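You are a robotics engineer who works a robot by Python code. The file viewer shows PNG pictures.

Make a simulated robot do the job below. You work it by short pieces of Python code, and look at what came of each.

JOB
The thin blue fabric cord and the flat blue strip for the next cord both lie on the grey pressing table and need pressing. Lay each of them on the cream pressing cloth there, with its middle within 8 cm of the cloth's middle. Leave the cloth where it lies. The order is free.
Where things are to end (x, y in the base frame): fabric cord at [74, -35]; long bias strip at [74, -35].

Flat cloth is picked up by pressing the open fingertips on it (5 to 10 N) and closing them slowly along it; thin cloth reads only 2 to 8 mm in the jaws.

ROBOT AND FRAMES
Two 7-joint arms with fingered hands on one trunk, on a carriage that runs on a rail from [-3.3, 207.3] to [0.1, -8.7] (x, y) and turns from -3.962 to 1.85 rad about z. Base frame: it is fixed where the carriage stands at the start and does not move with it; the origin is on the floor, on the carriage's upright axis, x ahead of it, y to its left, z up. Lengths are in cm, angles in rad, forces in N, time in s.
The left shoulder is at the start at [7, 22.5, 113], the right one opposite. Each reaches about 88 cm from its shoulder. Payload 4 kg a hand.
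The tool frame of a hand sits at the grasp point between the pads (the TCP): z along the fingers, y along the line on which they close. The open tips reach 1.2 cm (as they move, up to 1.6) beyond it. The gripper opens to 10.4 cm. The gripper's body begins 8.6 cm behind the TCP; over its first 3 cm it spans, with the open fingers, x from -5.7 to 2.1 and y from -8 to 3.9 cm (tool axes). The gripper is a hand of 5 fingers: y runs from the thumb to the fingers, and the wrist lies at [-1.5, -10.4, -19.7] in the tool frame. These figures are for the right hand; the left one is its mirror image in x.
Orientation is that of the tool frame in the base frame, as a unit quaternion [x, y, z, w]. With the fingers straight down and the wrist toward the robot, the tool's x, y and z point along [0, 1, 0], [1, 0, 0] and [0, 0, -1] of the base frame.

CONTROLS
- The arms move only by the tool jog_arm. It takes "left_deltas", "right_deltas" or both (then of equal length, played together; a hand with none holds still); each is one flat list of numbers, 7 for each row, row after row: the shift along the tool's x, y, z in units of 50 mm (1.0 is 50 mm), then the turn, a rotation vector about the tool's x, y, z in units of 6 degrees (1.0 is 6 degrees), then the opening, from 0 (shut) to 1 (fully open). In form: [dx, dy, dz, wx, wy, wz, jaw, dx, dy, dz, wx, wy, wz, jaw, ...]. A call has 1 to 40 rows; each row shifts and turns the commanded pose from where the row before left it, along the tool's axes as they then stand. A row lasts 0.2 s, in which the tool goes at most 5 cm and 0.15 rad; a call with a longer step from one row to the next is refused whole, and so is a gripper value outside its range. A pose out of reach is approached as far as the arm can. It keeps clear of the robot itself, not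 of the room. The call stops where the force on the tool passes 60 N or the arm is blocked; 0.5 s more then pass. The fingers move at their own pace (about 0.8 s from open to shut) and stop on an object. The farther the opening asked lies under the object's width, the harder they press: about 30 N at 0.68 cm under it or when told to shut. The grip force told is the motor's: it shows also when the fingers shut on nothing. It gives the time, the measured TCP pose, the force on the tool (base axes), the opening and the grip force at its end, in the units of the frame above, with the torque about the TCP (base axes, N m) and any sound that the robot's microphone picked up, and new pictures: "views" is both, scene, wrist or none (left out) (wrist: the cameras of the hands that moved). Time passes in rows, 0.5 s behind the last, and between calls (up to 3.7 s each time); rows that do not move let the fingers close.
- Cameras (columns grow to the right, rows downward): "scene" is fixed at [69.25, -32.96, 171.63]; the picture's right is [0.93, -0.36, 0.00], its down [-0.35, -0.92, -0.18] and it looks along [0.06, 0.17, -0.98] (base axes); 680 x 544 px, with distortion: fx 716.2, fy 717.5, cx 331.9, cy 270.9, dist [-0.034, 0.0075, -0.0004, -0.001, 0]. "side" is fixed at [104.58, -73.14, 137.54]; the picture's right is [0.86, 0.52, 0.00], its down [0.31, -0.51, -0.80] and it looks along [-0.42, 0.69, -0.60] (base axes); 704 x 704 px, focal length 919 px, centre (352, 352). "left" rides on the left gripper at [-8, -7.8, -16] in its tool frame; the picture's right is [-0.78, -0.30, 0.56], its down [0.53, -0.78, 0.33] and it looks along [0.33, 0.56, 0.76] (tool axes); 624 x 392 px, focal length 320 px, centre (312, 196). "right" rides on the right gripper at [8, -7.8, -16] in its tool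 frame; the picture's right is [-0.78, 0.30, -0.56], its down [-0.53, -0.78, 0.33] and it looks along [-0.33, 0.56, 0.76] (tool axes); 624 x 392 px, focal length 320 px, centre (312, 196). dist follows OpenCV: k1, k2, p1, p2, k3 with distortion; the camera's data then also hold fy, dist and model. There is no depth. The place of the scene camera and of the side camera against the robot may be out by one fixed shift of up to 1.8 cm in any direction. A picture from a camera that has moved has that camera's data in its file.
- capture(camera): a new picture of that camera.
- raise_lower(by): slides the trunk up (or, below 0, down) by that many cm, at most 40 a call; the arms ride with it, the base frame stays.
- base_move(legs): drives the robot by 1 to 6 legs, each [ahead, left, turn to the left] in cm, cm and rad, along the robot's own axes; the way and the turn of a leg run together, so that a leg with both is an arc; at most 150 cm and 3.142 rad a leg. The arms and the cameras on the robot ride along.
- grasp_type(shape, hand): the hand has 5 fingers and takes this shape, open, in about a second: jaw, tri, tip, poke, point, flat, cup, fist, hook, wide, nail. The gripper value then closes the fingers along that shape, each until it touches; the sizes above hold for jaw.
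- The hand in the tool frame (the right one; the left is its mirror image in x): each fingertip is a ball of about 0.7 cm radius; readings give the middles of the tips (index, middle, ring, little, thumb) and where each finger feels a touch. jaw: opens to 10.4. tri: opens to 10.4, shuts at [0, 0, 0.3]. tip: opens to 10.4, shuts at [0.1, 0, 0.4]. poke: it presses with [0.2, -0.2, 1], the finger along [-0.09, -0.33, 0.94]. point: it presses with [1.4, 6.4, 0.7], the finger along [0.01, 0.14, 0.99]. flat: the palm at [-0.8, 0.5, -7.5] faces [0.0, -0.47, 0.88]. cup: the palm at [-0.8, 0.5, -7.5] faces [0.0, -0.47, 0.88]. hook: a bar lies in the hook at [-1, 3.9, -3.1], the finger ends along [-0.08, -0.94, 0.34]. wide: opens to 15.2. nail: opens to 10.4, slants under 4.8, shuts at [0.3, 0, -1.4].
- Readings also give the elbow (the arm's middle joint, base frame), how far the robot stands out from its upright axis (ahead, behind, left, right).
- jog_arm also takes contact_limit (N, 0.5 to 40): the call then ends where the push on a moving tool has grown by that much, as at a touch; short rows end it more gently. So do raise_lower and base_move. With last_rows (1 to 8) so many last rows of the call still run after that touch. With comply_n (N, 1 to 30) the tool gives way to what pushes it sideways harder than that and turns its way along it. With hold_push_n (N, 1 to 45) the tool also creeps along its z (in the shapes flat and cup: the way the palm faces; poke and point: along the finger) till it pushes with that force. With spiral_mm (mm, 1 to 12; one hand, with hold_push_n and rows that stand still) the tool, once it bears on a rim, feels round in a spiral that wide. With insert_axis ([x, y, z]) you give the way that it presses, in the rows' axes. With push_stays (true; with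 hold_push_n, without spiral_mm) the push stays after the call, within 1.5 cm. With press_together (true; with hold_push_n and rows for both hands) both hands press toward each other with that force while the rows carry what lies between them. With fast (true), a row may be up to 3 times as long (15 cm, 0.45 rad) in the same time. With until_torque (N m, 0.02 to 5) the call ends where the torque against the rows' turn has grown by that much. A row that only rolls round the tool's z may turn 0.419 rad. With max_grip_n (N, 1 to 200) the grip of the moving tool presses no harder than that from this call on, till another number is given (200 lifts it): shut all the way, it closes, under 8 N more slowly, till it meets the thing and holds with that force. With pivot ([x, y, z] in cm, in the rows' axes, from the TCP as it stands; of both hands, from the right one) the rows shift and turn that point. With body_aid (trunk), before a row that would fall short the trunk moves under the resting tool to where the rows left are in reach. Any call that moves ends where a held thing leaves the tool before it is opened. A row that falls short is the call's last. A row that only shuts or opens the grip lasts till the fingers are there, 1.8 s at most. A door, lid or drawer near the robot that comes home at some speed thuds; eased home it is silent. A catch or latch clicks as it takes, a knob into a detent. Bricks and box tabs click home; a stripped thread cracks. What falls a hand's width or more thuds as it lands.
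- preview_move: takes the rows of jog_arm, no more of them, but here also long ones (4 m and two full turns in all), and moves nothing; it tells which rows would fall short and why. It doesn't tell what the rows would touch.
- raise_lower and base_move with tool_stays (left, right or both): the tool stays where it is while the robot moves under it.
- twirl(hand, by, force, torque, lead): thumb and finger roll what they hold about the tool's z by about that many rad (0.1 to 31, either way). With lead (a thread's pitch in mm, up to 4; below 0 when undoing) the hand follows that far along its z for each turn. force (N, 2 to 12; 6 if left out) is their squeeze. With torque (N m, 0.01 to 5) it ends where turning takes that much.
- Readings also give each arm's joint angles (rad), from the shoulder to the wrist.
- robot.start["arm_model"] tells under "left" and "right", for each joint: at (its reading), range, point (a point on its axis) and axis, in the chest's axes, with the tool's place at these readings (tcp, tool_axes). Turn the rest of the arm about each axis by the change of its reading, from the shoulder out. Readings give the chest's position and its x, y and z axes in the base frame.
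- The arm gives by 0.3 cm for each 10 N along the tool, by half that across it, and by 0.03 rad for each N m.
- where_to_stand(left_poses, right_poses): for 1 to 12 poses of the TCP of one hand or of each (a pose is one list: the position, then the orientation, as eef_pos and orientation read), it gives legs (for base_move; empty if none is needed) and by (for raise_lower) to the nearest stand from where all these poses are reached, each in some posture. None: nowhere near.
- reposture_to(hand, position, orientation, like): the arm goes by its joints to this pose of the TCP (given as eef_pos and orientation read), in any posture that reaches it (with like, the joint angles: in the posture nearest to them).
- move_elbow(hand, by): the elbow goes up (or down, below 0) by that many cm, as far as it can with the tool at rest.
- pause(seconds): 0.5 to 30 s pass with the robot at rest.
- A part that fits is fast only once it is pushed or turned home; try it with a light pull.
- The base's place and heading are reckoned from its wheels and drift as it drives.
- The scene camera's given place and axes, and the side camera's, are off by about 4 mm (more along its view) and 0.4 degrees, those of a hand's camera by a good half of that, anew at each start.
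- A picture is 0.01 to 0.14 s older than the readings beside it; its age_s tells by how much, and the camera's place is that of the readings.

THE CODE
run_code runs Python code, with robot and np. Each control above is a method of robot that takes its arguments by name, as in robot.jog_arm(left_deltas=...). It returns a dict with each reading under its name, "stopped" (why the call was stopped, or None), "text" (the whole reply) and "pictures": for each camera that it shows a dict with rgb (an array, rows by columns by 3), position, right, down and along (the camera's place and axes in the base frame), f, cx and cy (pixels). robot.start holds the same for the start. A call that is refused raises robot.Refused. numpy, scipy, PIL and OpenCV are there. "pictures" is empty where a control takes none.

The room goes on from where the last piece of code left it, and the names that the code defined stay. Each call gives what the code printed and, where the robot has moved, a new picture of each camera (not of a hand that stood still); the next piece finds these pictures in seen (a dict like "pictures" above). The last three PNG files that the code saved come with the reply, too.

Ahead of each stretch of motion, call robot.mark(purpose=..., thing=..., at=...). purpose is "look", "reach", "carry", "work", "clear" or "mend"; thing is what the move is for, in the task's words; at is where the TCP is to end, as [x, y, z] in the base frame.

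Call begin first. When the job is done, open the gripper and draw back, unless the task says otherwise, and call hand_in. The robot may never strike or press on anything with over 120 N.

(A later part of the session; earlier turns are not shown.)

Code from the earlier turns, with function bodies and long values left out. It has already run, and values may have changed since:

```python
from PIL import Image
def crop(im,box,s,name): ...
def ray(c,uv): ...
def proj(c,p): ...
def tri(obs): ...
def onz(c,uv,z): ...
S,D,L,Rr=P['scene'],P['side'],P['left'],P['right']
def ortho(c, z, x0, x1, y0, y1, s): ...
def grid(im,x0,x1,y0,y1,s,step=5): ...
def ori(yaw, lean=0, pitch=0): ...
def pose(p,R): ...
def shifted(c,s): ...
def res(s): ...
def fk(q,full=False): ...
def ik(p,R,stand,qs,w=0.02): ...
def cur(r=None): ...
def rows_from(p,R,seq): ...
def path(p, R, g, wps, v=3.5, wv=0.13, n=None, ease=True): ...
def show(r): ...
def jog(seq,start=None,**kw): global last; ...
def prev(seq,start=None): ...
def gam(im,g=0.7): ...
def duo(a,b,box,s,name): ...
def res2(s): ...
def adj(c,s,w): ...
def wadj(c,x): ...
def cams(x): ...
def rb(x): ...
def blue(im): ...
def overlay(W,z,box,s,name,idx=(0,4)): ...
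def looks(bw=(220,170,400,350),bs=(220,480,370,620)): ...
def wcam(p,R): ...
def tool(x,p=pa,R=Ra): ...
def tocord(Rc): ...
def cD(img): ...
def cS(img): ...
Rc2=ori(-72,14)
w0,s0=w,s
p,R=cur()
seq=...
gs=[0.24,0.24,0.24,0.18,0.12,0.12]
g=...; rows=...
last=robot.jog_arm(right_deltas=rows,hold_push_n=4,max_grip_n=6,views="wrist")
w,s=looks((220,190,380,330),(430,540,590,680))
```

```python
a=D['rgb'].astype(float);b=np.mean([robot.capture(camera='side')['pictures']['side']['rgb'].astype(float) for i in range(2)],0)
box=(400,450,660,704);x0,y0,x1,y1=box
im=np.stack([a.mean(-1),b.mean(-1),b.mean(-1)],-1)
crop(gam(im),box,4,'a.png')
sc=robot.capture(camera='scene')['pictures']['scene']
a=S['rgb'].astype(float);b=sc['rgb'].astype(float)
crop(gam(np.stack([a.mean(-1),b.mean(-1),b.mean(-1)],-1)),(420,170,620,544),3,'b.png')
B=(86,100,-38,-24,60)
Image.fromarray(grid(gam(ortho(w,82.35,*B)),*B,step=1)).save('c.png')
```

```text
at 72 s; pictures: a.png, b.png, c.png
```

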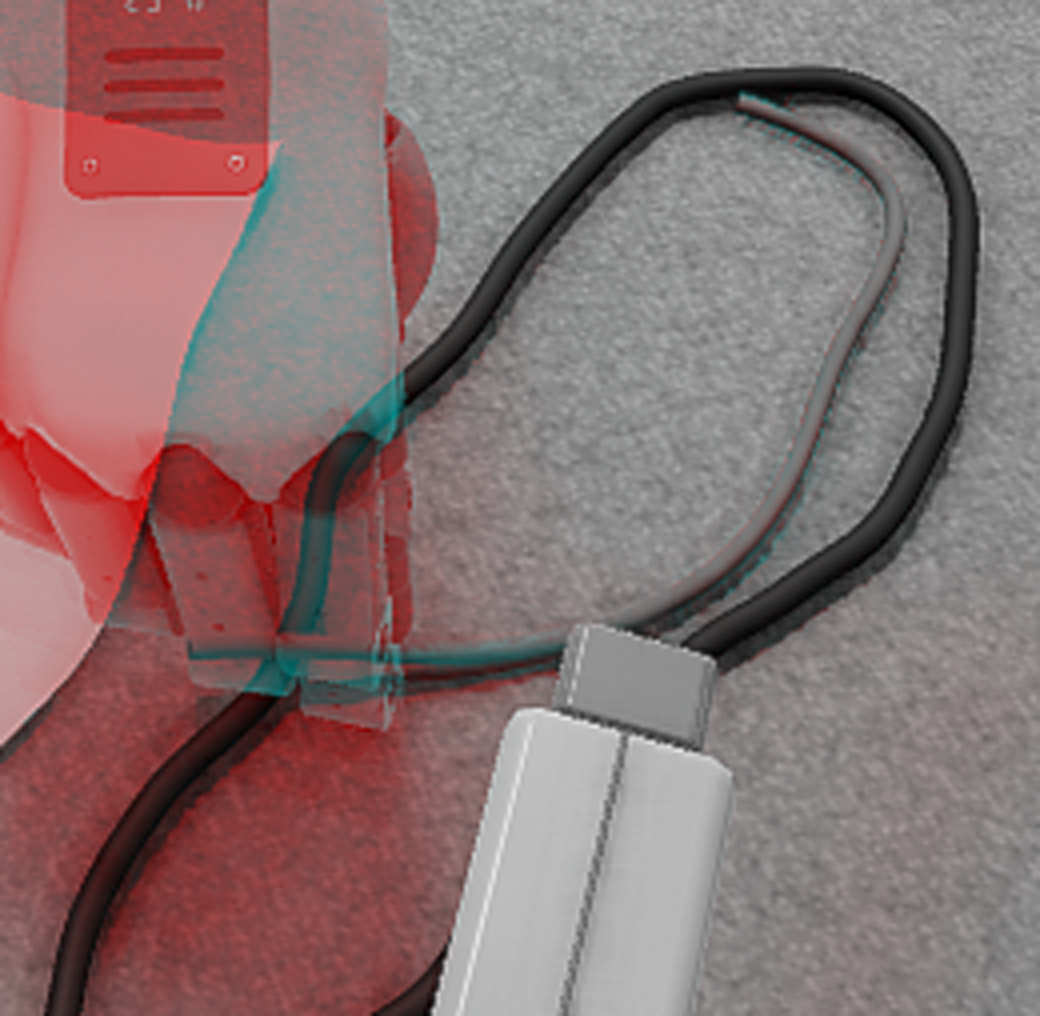

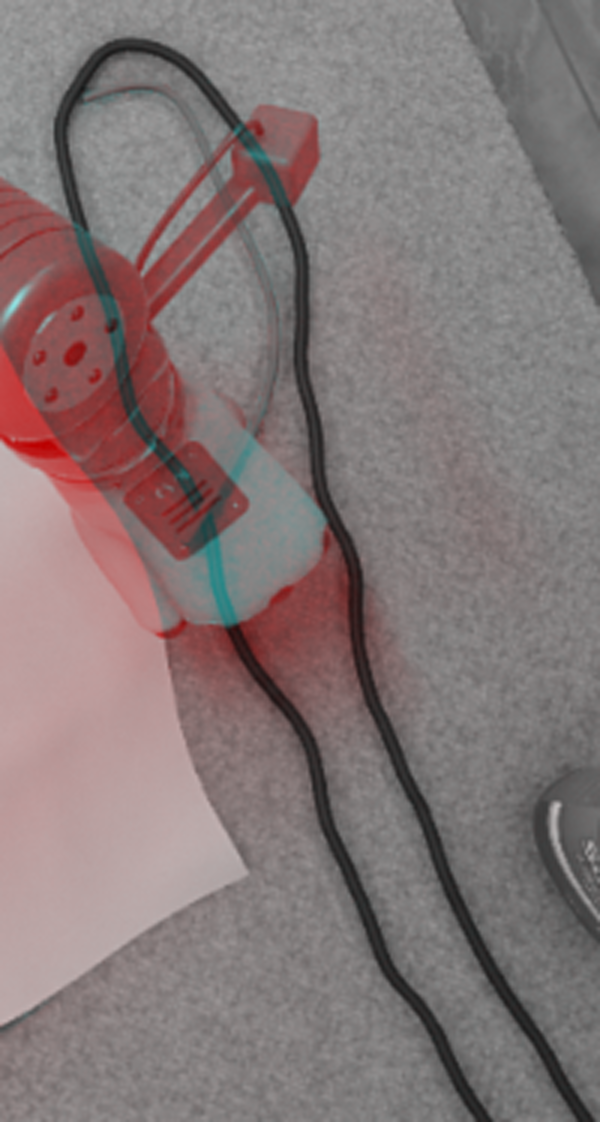

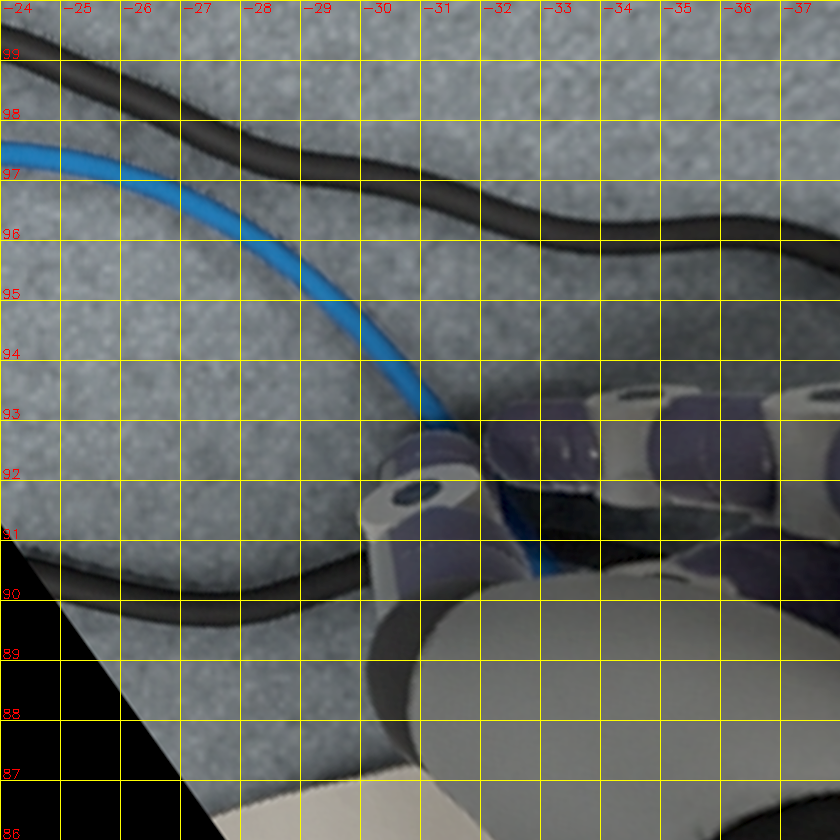

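```python
w0,s0=w,s
last=robot.jog_arm(right_deltas=[0,0,0,0,0,0,0.055]*2,views="wrist");show(last)
w=robot.capture(camera='right')['pictures']['right'];s=robot.capture(camera='side')['pictures']['side']
duo(w0['rgb'],w['rgb'],(250,215,350,300),7,'a.png')
duo(s0['rgb'],s['rgb'],(440,570,540,650),7,'b.png')
```

```text
stopped None
time 73.4
right_eef_pos [92.18, -32.07, 83.13]
right_orientation [0.98, 0.155, 0.122, -0.02]
right_wrist_force [-0.8, 1.5, 5.9]
right_ft_torque [0.04, 0.03, 0.01]
right_width 0.62
right_grip_force 2.6
right_fingertips [[0.18, 0.6, 0.32], [-0.81, -0.31, -5.63], [-2.51, -0.55, -6.41], [-3.6, -0.61, -6.86], [0.14, -0.63, 0.19]]
right_joint angles [0.609, 1.312, -0.593, 0.806, -2.423, 1.269, -1.354]
chest position [0.08, -8.32, 113.07]
  > right_mean force: [-0.57, 0.87, 5.33]
  > right_touch: [-, -, -, -, [-0.52, -0.87, 1.02]]
  > right_elbow: [51.96, -31.33, 106.09]
  > right joints allow a turn about the tool's z of: [0.349, -1.047]
at 73 s; pictures: scene, side, a.png, b.png
```

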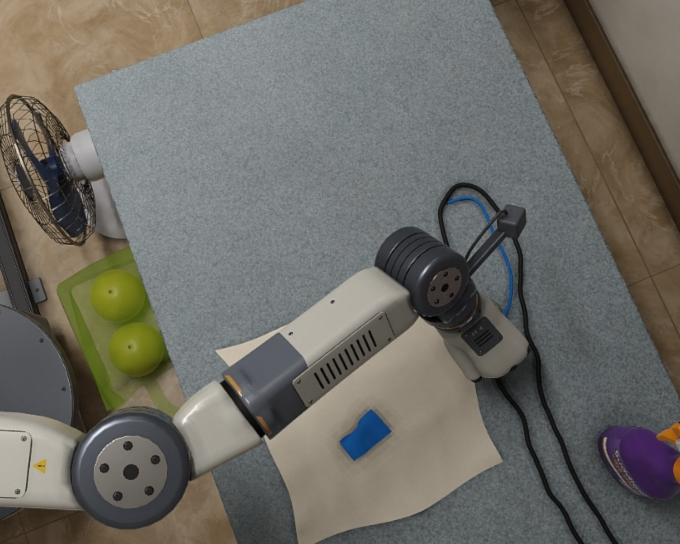

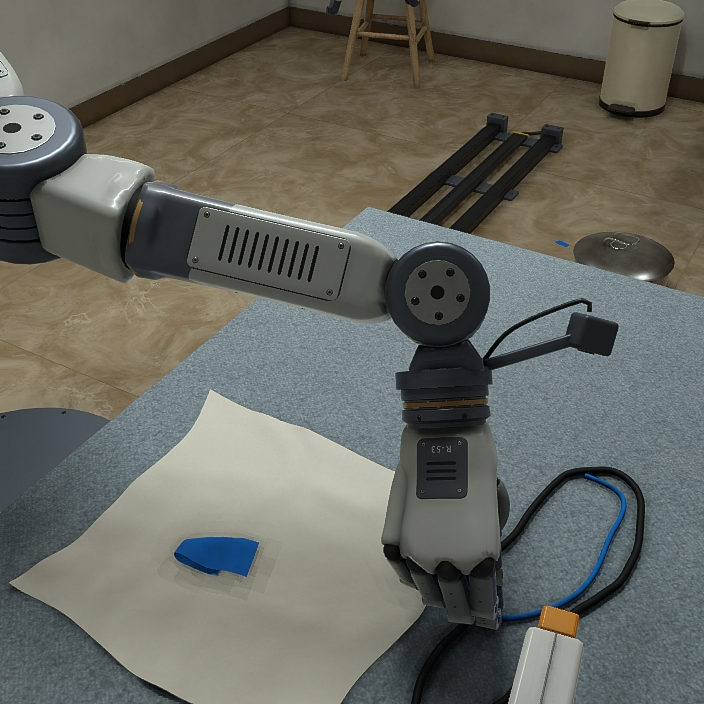

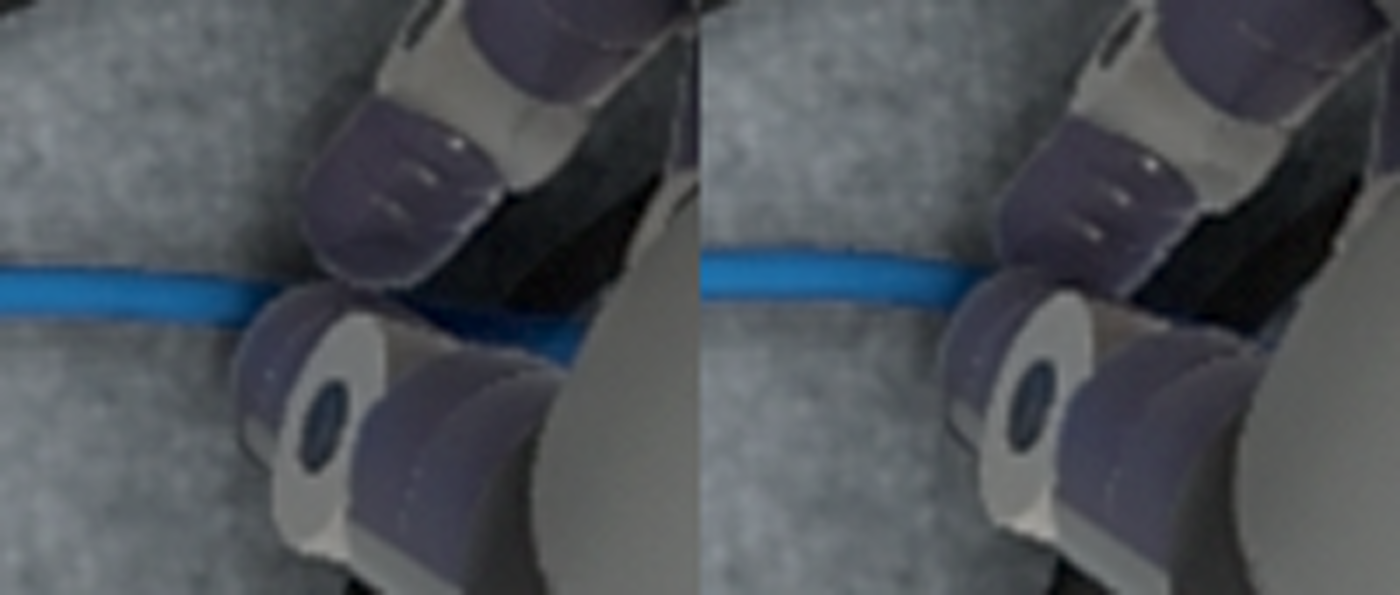

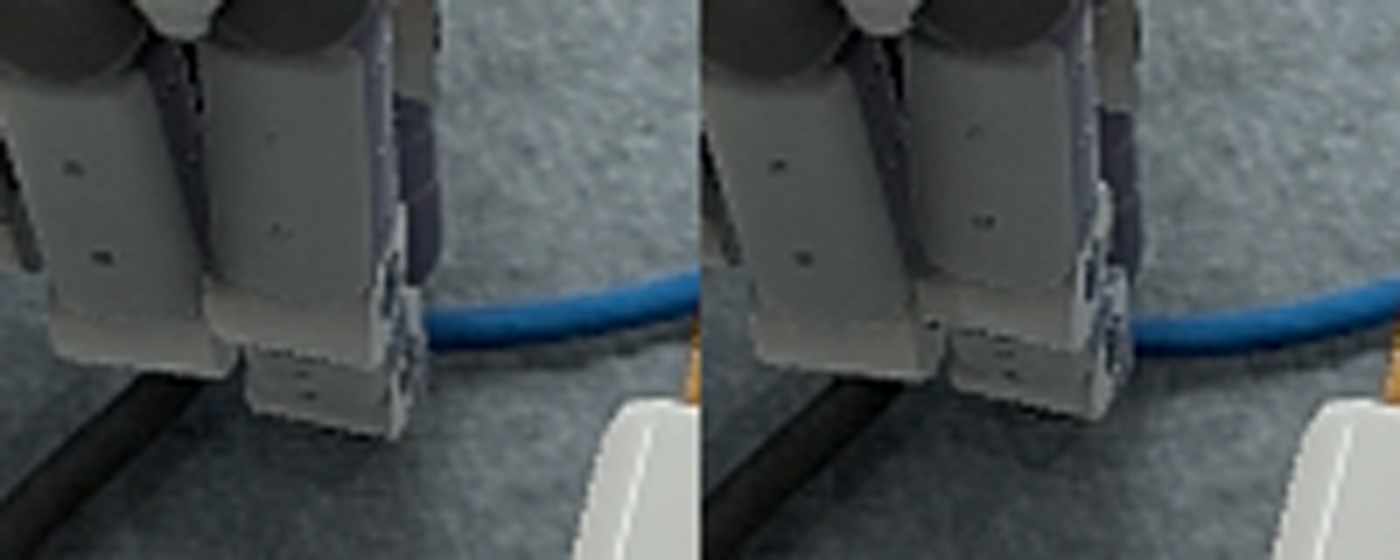

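```python
p,R=cur()
w0,s0=w,s
robot.mark(purpose="mend",thing="fabric cord",at=[92.1,-32.1,84.7])
seq=[(p+[0,0,dz],R,0.055) for dz in [0.4,0.9,1.4,1.8]]
r=jog(seq,views="wrist")
w=robot.capture(camera='right')['pictures']['right'];s=robot.capture(camera='side')['pictures']['side']
duo(w0['rgb'],w['rgb'],(250,215,350,300),7,'a.png')
duo(s0['rgb'],s['rgb'],(440,570,540,650),7,'b.png')
```

```text
stopped stopped in row 3 (right hand): the held thing left the tool; the commanded pose is now the measured one
time 74.4
right_eef_pos [92.18, -31.97, 83.28]
right_orientation [0.98, 0.155, 0.121, -0.019]
right_wrist_force [0.6, -0.6, -0.4]
right_ft_torque [0.03, -0.02, 0.0]
right_width 0.63
right_grip_force 0.0
right_fingertips [[0.1, 0.95, 0.4], [-0.89, -0.27, -4.86], [-2.5, -0.63, -5.6], [-3.71, -0.88, -6.18], [-0.05, -1.12, 0.38]]
right_joint angles [0.616, 1.316, -0.595, 0.808, -2.426, 1.274, -1.358]
chest position [0.07, -8.55, 113.05]
  > right_elbow: [52.08, -31.79, 106.28]
  > right joints allow a turn about the tool's z of: [0.349, -1.047]
  > stopped in row 3 (right hand): the held thing left the tool; the commanded pose is now the measured one
at 74 s; pictures: scene, side, a.png, b.png
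```

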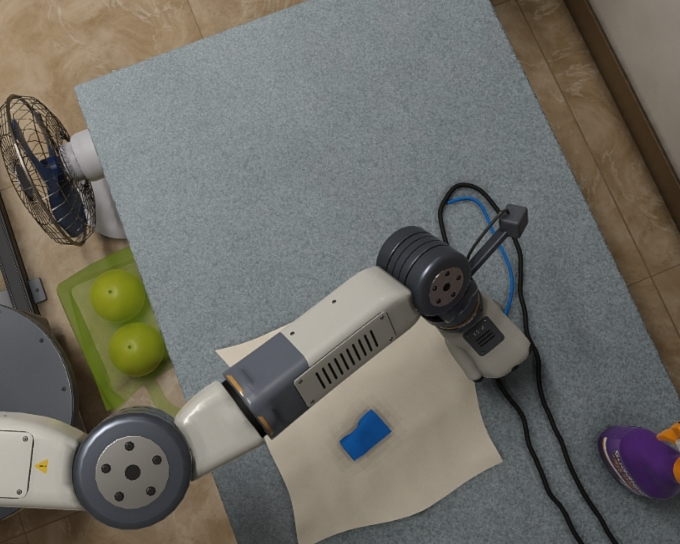

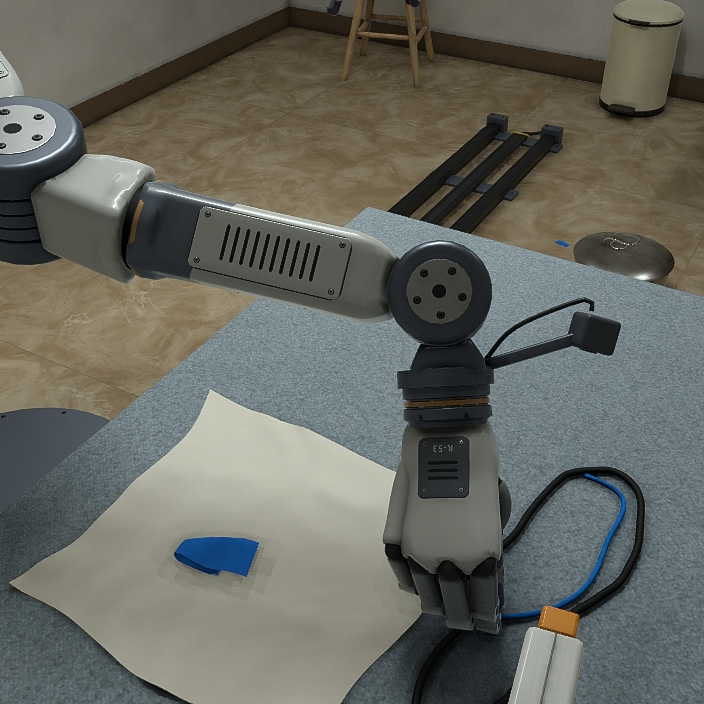

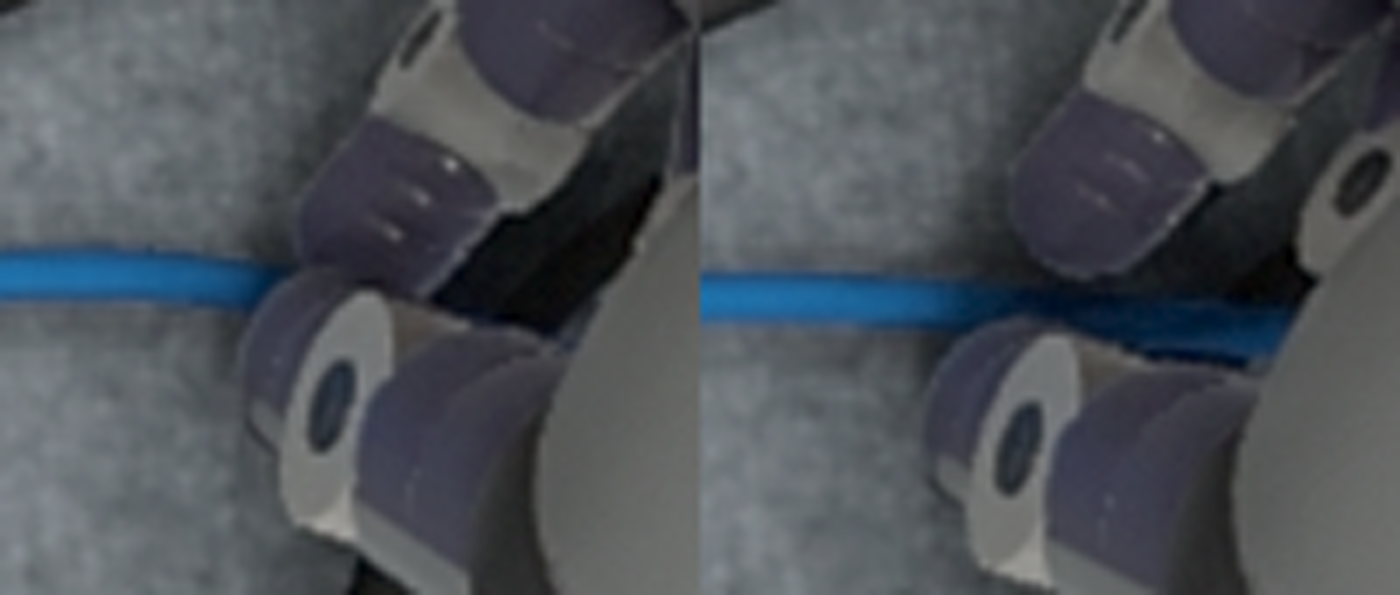

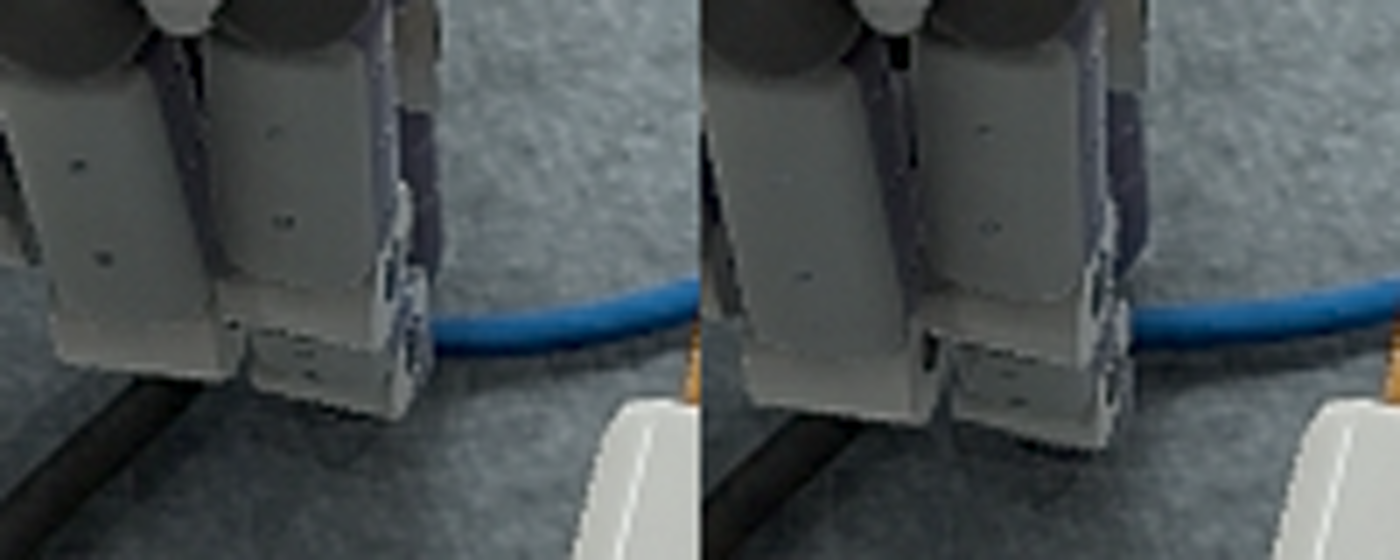

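```python
p,R=cur()
seq=[(p+[0,0,dz],R,0.16) for dz in [0.4,1.0,1.5]]
r=jog(seq,views="none")
last=robot.grasp_type(shape='nail',hand='right');show(last)
p,R=cur()
seq=[(p+[0,0,-dz],R,g) for dz,g in [(0,0.75),(0,0.5),(0.1,0.3),(0.3,0.17),(0.6,0.17),(0.8,0.17)]]
r=jog(seq,views="wrist")
w,s=looks((220,170,400,330),(430,540,590,680))
overlay(w,82.7,(220,170,400,330),6,'a.png')
```

```text
stopped None
time 75.4
right_eef_pos [92.17, -32.01, 84.71]
right_orientation [0.98, 0.155, 0.121, -0.019]
right_wrist_force [0.4, 0.0, -0.3]
right_ft_torque [-0.01, 0.01, 0.01]
right_width 1.54
right_grip_force 0.0
right_fingertips [[-0.02, 1.53, 0.39], [-0.84, -0.43, -4.68], [-2.52, -0.65, -5.56], [-3.59, -0.83, -6.1], [-0.13, -1.67, 0.28]]
right_joint angles [0.632, 1.335, -0.592, 0.833, -2.421, 1.302, -1.367]
chest position [0.06, -8.54, 113.05]
  > right_elbow: [52.2, -31.87, 107.11]
  > right joints allow a turn about the tool's z of: [0.349, -1.047]
stopped None
time 76.3
right_eef_pos [92.18, -32.03, 84.69]
right_orientation [0.98, 0.155, 0.121, -0.019]
right_wrist_force [-0.1, 0.3, -0.2]
right_ft_torque [0.0, 0.01, 0.0]
right_width 9.48
right_grip_force 0.0
right_fingertips [[0.05, 5.32, 0.34], [-0.79, -0.43, -4.84], [-2.52, -0.65, -5.56], [-3.59, -0.83, -6.1], [0.01, -5.81, 0.18]]
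right_joint angles [0.63, 1.335, -0.592, 0.831, -2.421, 1.302, -1.367]
chest position [0.06, -8.53, 113.05]
  > right_elbow: [52.2, -31.87, 107.11]
stopped None
time 82.0
right_eef_pos [92.32, -31.95, 83.9]
right_orientation [0.98, 0.155, 0.121, -0.019]
right_wrist_force [0.6, -0.8, -0.1]
right_ft_torque [0.0, 0.02, 0.02]
right_width 2.44
right_grip_force 0.0
right_fingertips [[0.3, 1.72, -1.45], [-0.89, -0.4, -4.68], [-2.5, -0.73, -5.52], [-3.74, -0.78, -6.18], [0.27, -2.04, -1.56]]
right_joint angles [0.628, 1.321, -0.597, 0.815, -2.426, 1.286, -1.363]
chest position [0.06, -8.54, 113.05]
  > right_elbow: [52.25, -31.66, 106.84]
  > right joints allow a turn about the tool's z of: [0.349, -1.047]
at 82 s; pictures: scene, right, side, b.png, a.png
```

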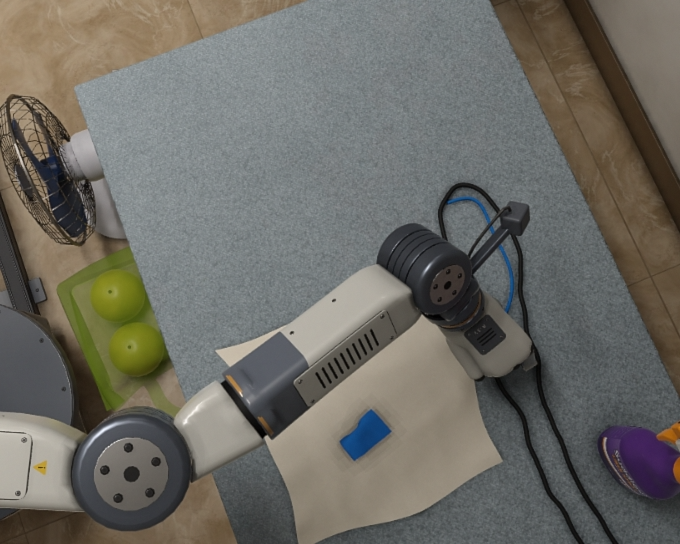

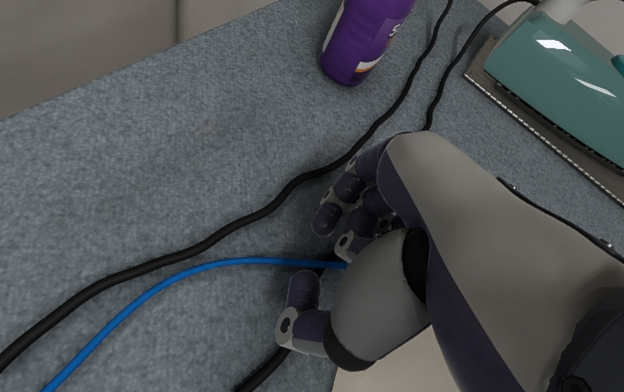

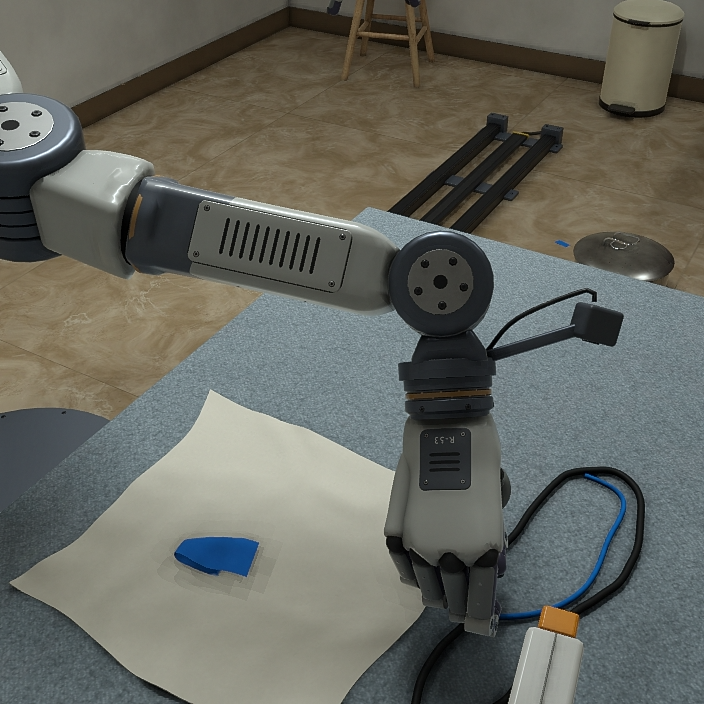

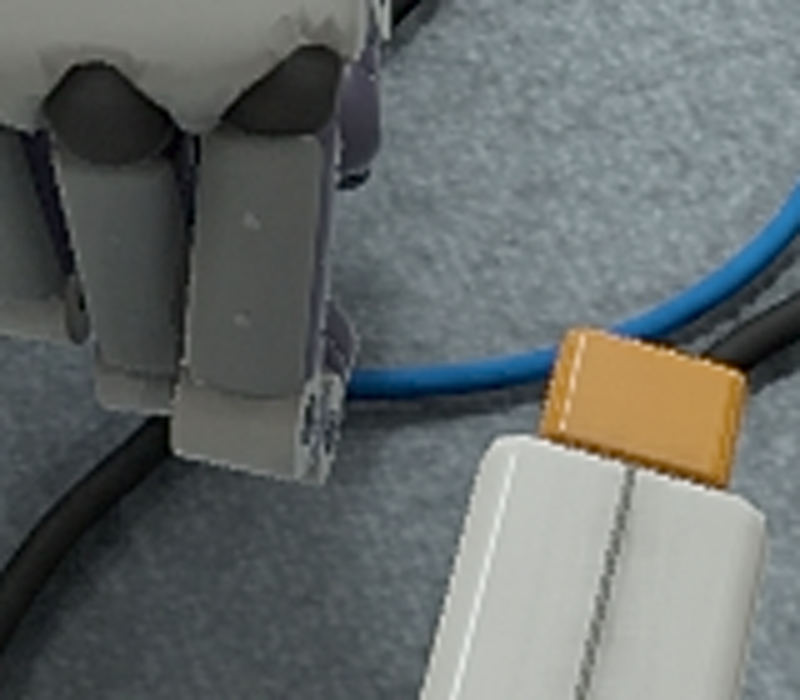

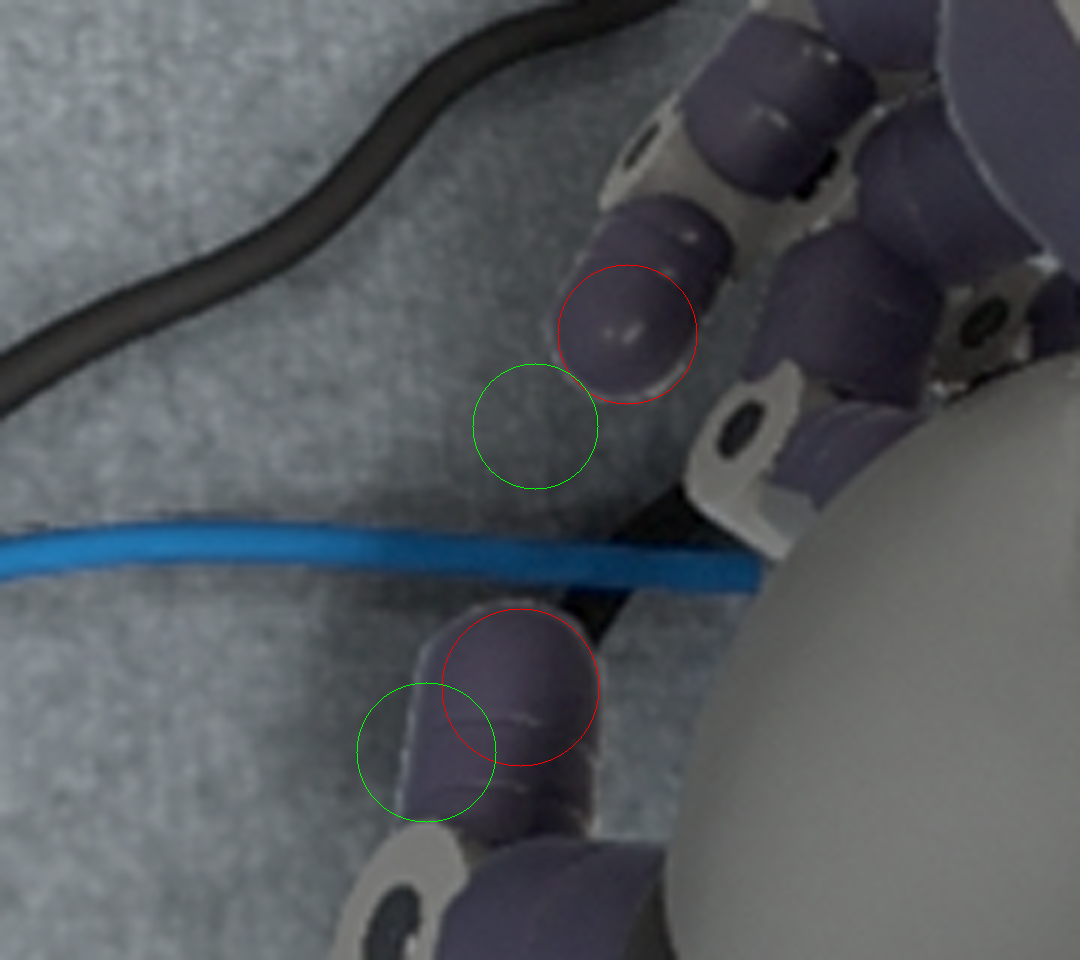

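```python
g=0.17
robot.mark(purpose="mend",thing="fabric cord",at=[92.4,-32.2,81.3])
seq=[((92.37,-32.15,83.2),Rc2,g),((92.4,-32.2,82.6),Rc2,g),((92.4,-32.2,82.1),Rc2,g)]+[((92.4,-32.2,z),Rc2,g) for z in np.arange(81.85,80.6,-0.2)]
r=jog(seq,contact_limit=2.5,views="wrist")
w,s=looks((220,170,400,330),(430,540,590,680))
```

```text
stopped stopped in row 10 (right hand): the force on the tool changed by as much as was asked; the commanded pose now lies on the row's line, as far along as the tool got
time 84.7
right_eef_pos [92.24, -32.27, 81.4]
right_orientation [0.98, 0.155, 0.121, -0.019]
right_wrist_force [0.0, -0.2, 1.3]
right_ft_torque [0.02, 0.0, -0.04]
right_width 1.89
right_grip_force 0.1
right_fingertips [[0.3, 1.72, -1.45], [-0.89, -0.4, -4.68], [-2.5, -0.73, -5.52], [-3.62, -0.81, -6.07], [0.28, -1.77, -1.52]]
right_joint angles [0.611, 1.288, -0.611, 0.763, -2.429, 1.232, -1.354]
chest position [0.04, -8.52, 113.05]
  > right_touch: [-, -, -, -, [-0.03, -1.62, -0.78]]
  > right_elbow: [52.42, -30.72, 105.08]
  > right joints allow a turn about the tool's z of: [0.349, -1.047]
  > stopped in row 10 (right hand): the force on the tool changed by as much as was asked; the commanded pose now lies on the row's line, as far along as the tool got
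at 85 s; pictures: scene, right, side, a.png, b.png
```

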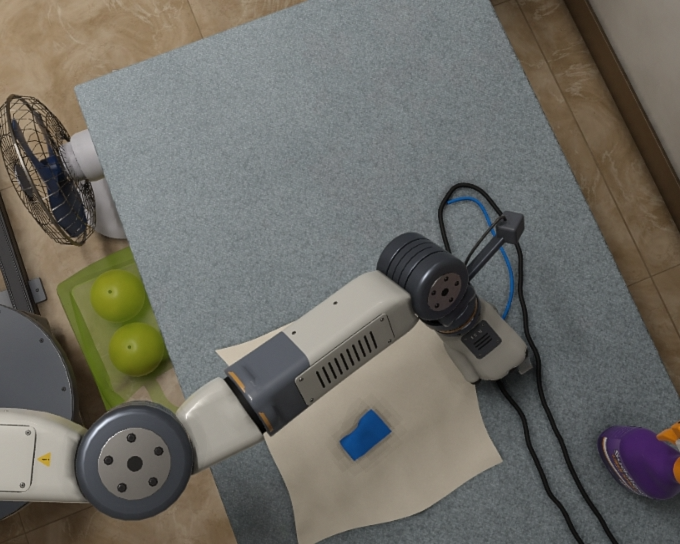

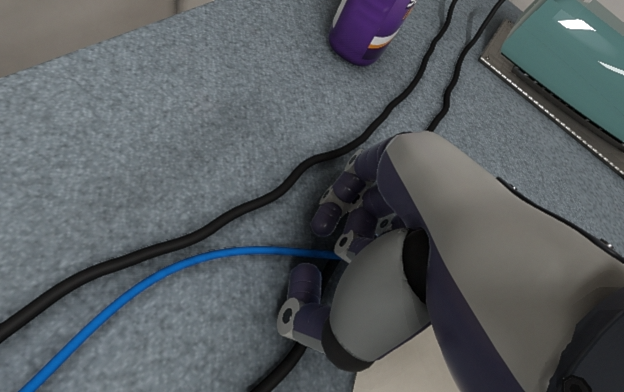

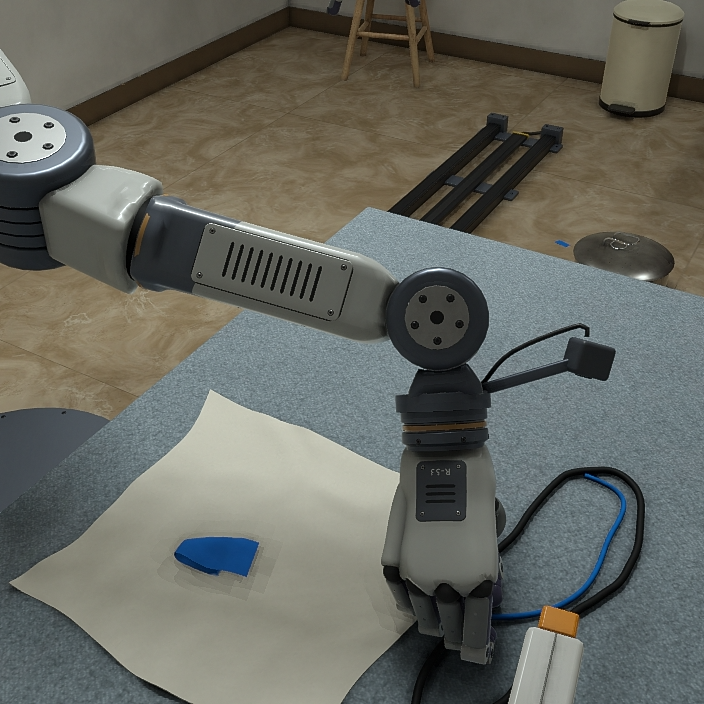

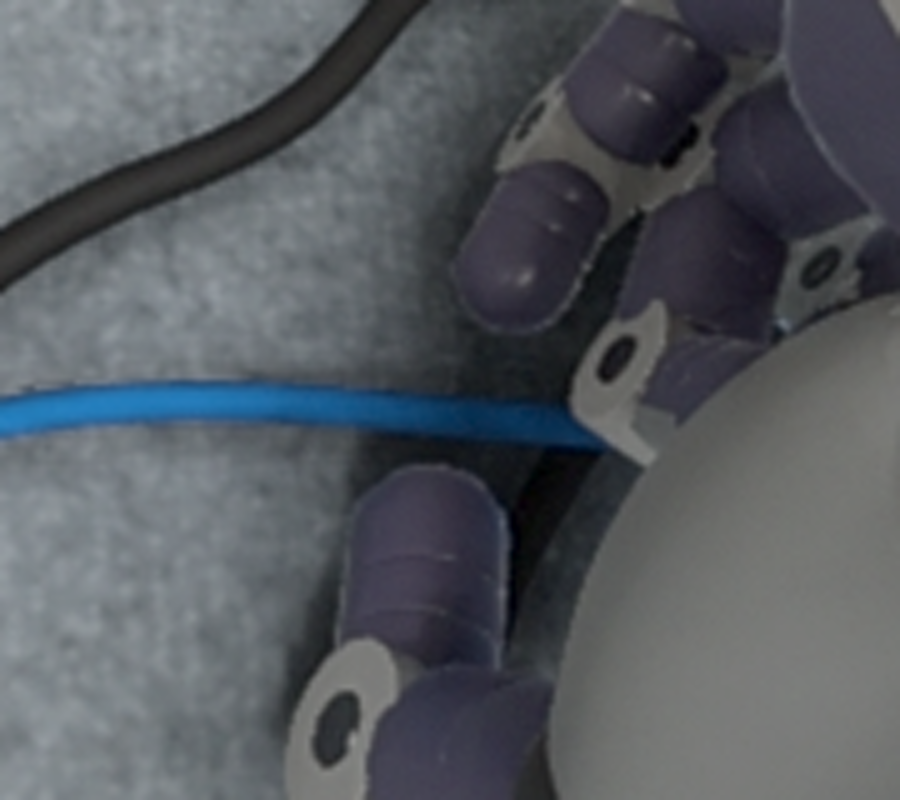

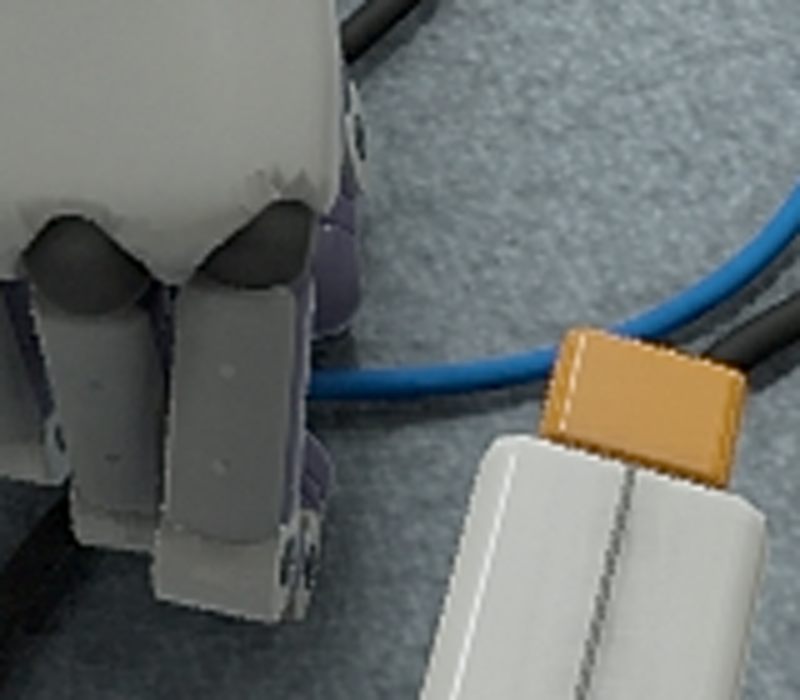

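```python
rows=[0,0,0,0,0,0,0.17]*3+[0,0,0,0,0,0,0.0]*4
last=robot.jog_arm(right_deltas=rows,hold_push_n=3,max_grip_n=5,views="wrist");show(last)
w,s=looks((220,170,400,330),(430,540,590,680))
```

```text
stopped None
time 86.8
right_eef_pos [92.21, -32.34, 81.24]
right_orientation [0.98, 0.155, 0.121, -0.02]
right_wrist_force [0.5, 1.0, 0.5]
right_ft_torque [-0.01, 0.02, 0.01]
right_width 0.0
right_grip_force 3.2
right_fingertips [[0.49, 0.32, -1.38], [-0.93, -0.42, -5.02], [-2.52, -0.69, -5.75], [-3.59, -0.81, -6.4], [0.27, -1.14, -1.6]]
right_joint angles [0.613, 1.285, -0.611, 0.757, -2.429, 1.229, -1.356]
chest position [0.04, -8.52, 113.05]
  > right_mean force: [0.25, 0.5, 2.34]
  > right_touch: [-, -, -, -, [-0.14, -0.68, -0.82]]
  > right_elbow: [52.01, -30.93, 105.17]
  > right joints allow a turn about the tool's z of: [0.349, -1.047]
at 87 s; pictures: scene, right, side, a.png, b.png
```

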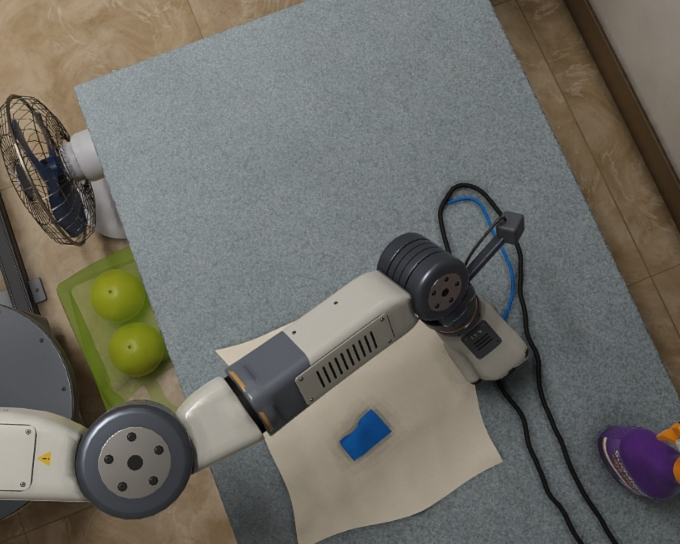

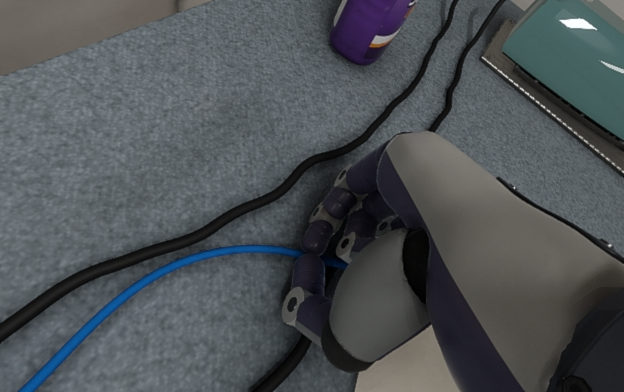

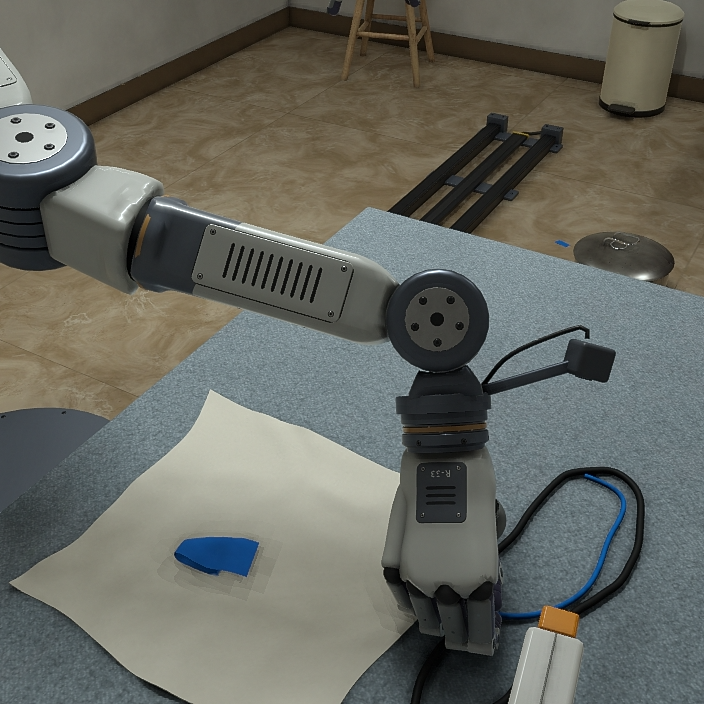

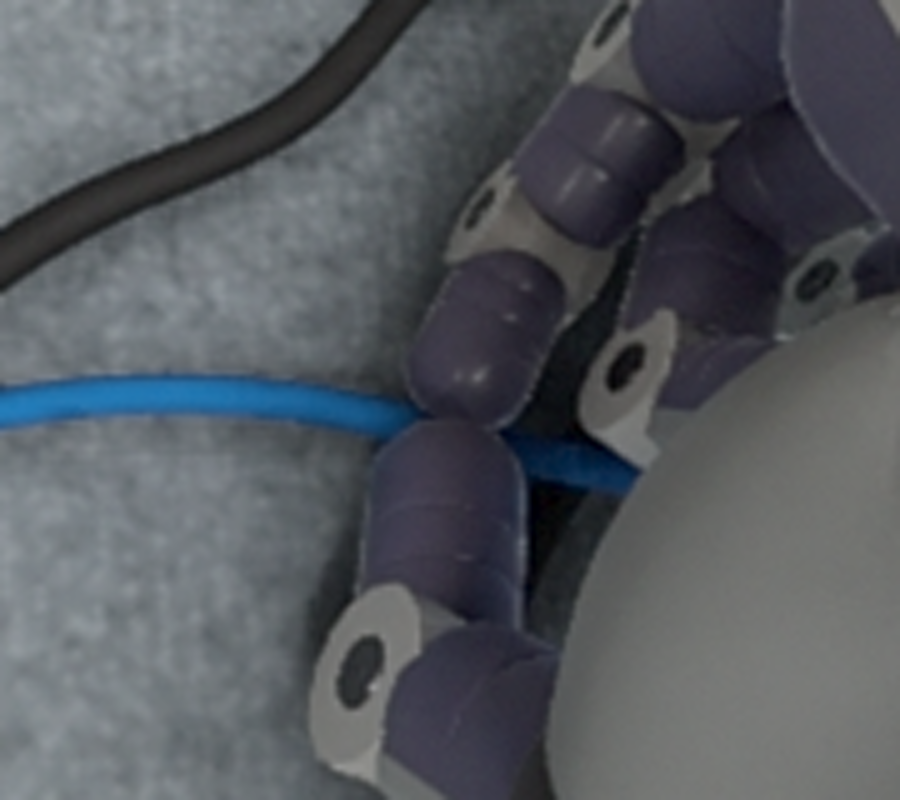

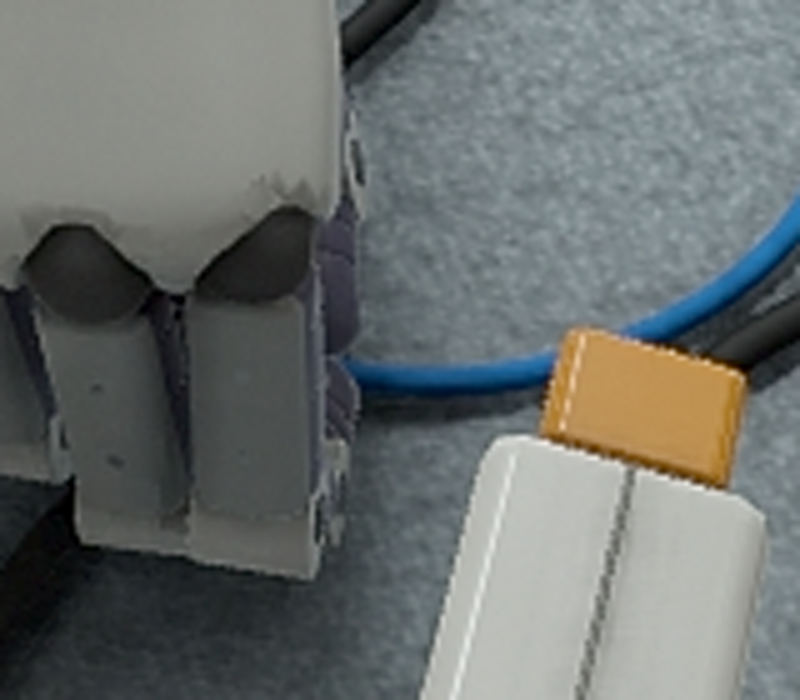

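```python
p,R=cur()
robot.mark(purpose="carry",thing="fabric cord",at=[77,-42,82.5])
seq=[(p+[0,0,dz],R,0) for dz in [0.4,1.0,1.8,2.6,3.4,4.2]]
r=jog(seq,views="wrist")
w,s=looks((180,170,400,330),(420,440,680,680))
```

```text
stopped None
time 88.4
right_eef_pos [92.12, -32.27, 85.49]
right_orientation [0.98, 0.155, 0.122, -0.019]
right_wrist_force [0.9, 0.2, 0.2]
right_ft_torque [0.03, 0.0, 0.01]
right_width 0.0
right_grip_force 3.1
right_fingertips [[0.5, 0.26, -1.34], [-0.89, -0.33, -5.35], [-2.53, -0.67, -6.08], [-3.8, -0.68, -6.68], [0.35, -1.21, -1.51]]
right_joint angles [0.634, 1.353, -0.602, 0.845, -2.405, 1.307, -1.367]
chest position [0.04, -8.54, 113.05]
  > right_elbow: [51.97, -32.23, 107.07]
  > right joints allow a turn about the tool's z of: [0.349, -1.047]
at 88 s; pictures: scene, right, side, a.png, b.png
```

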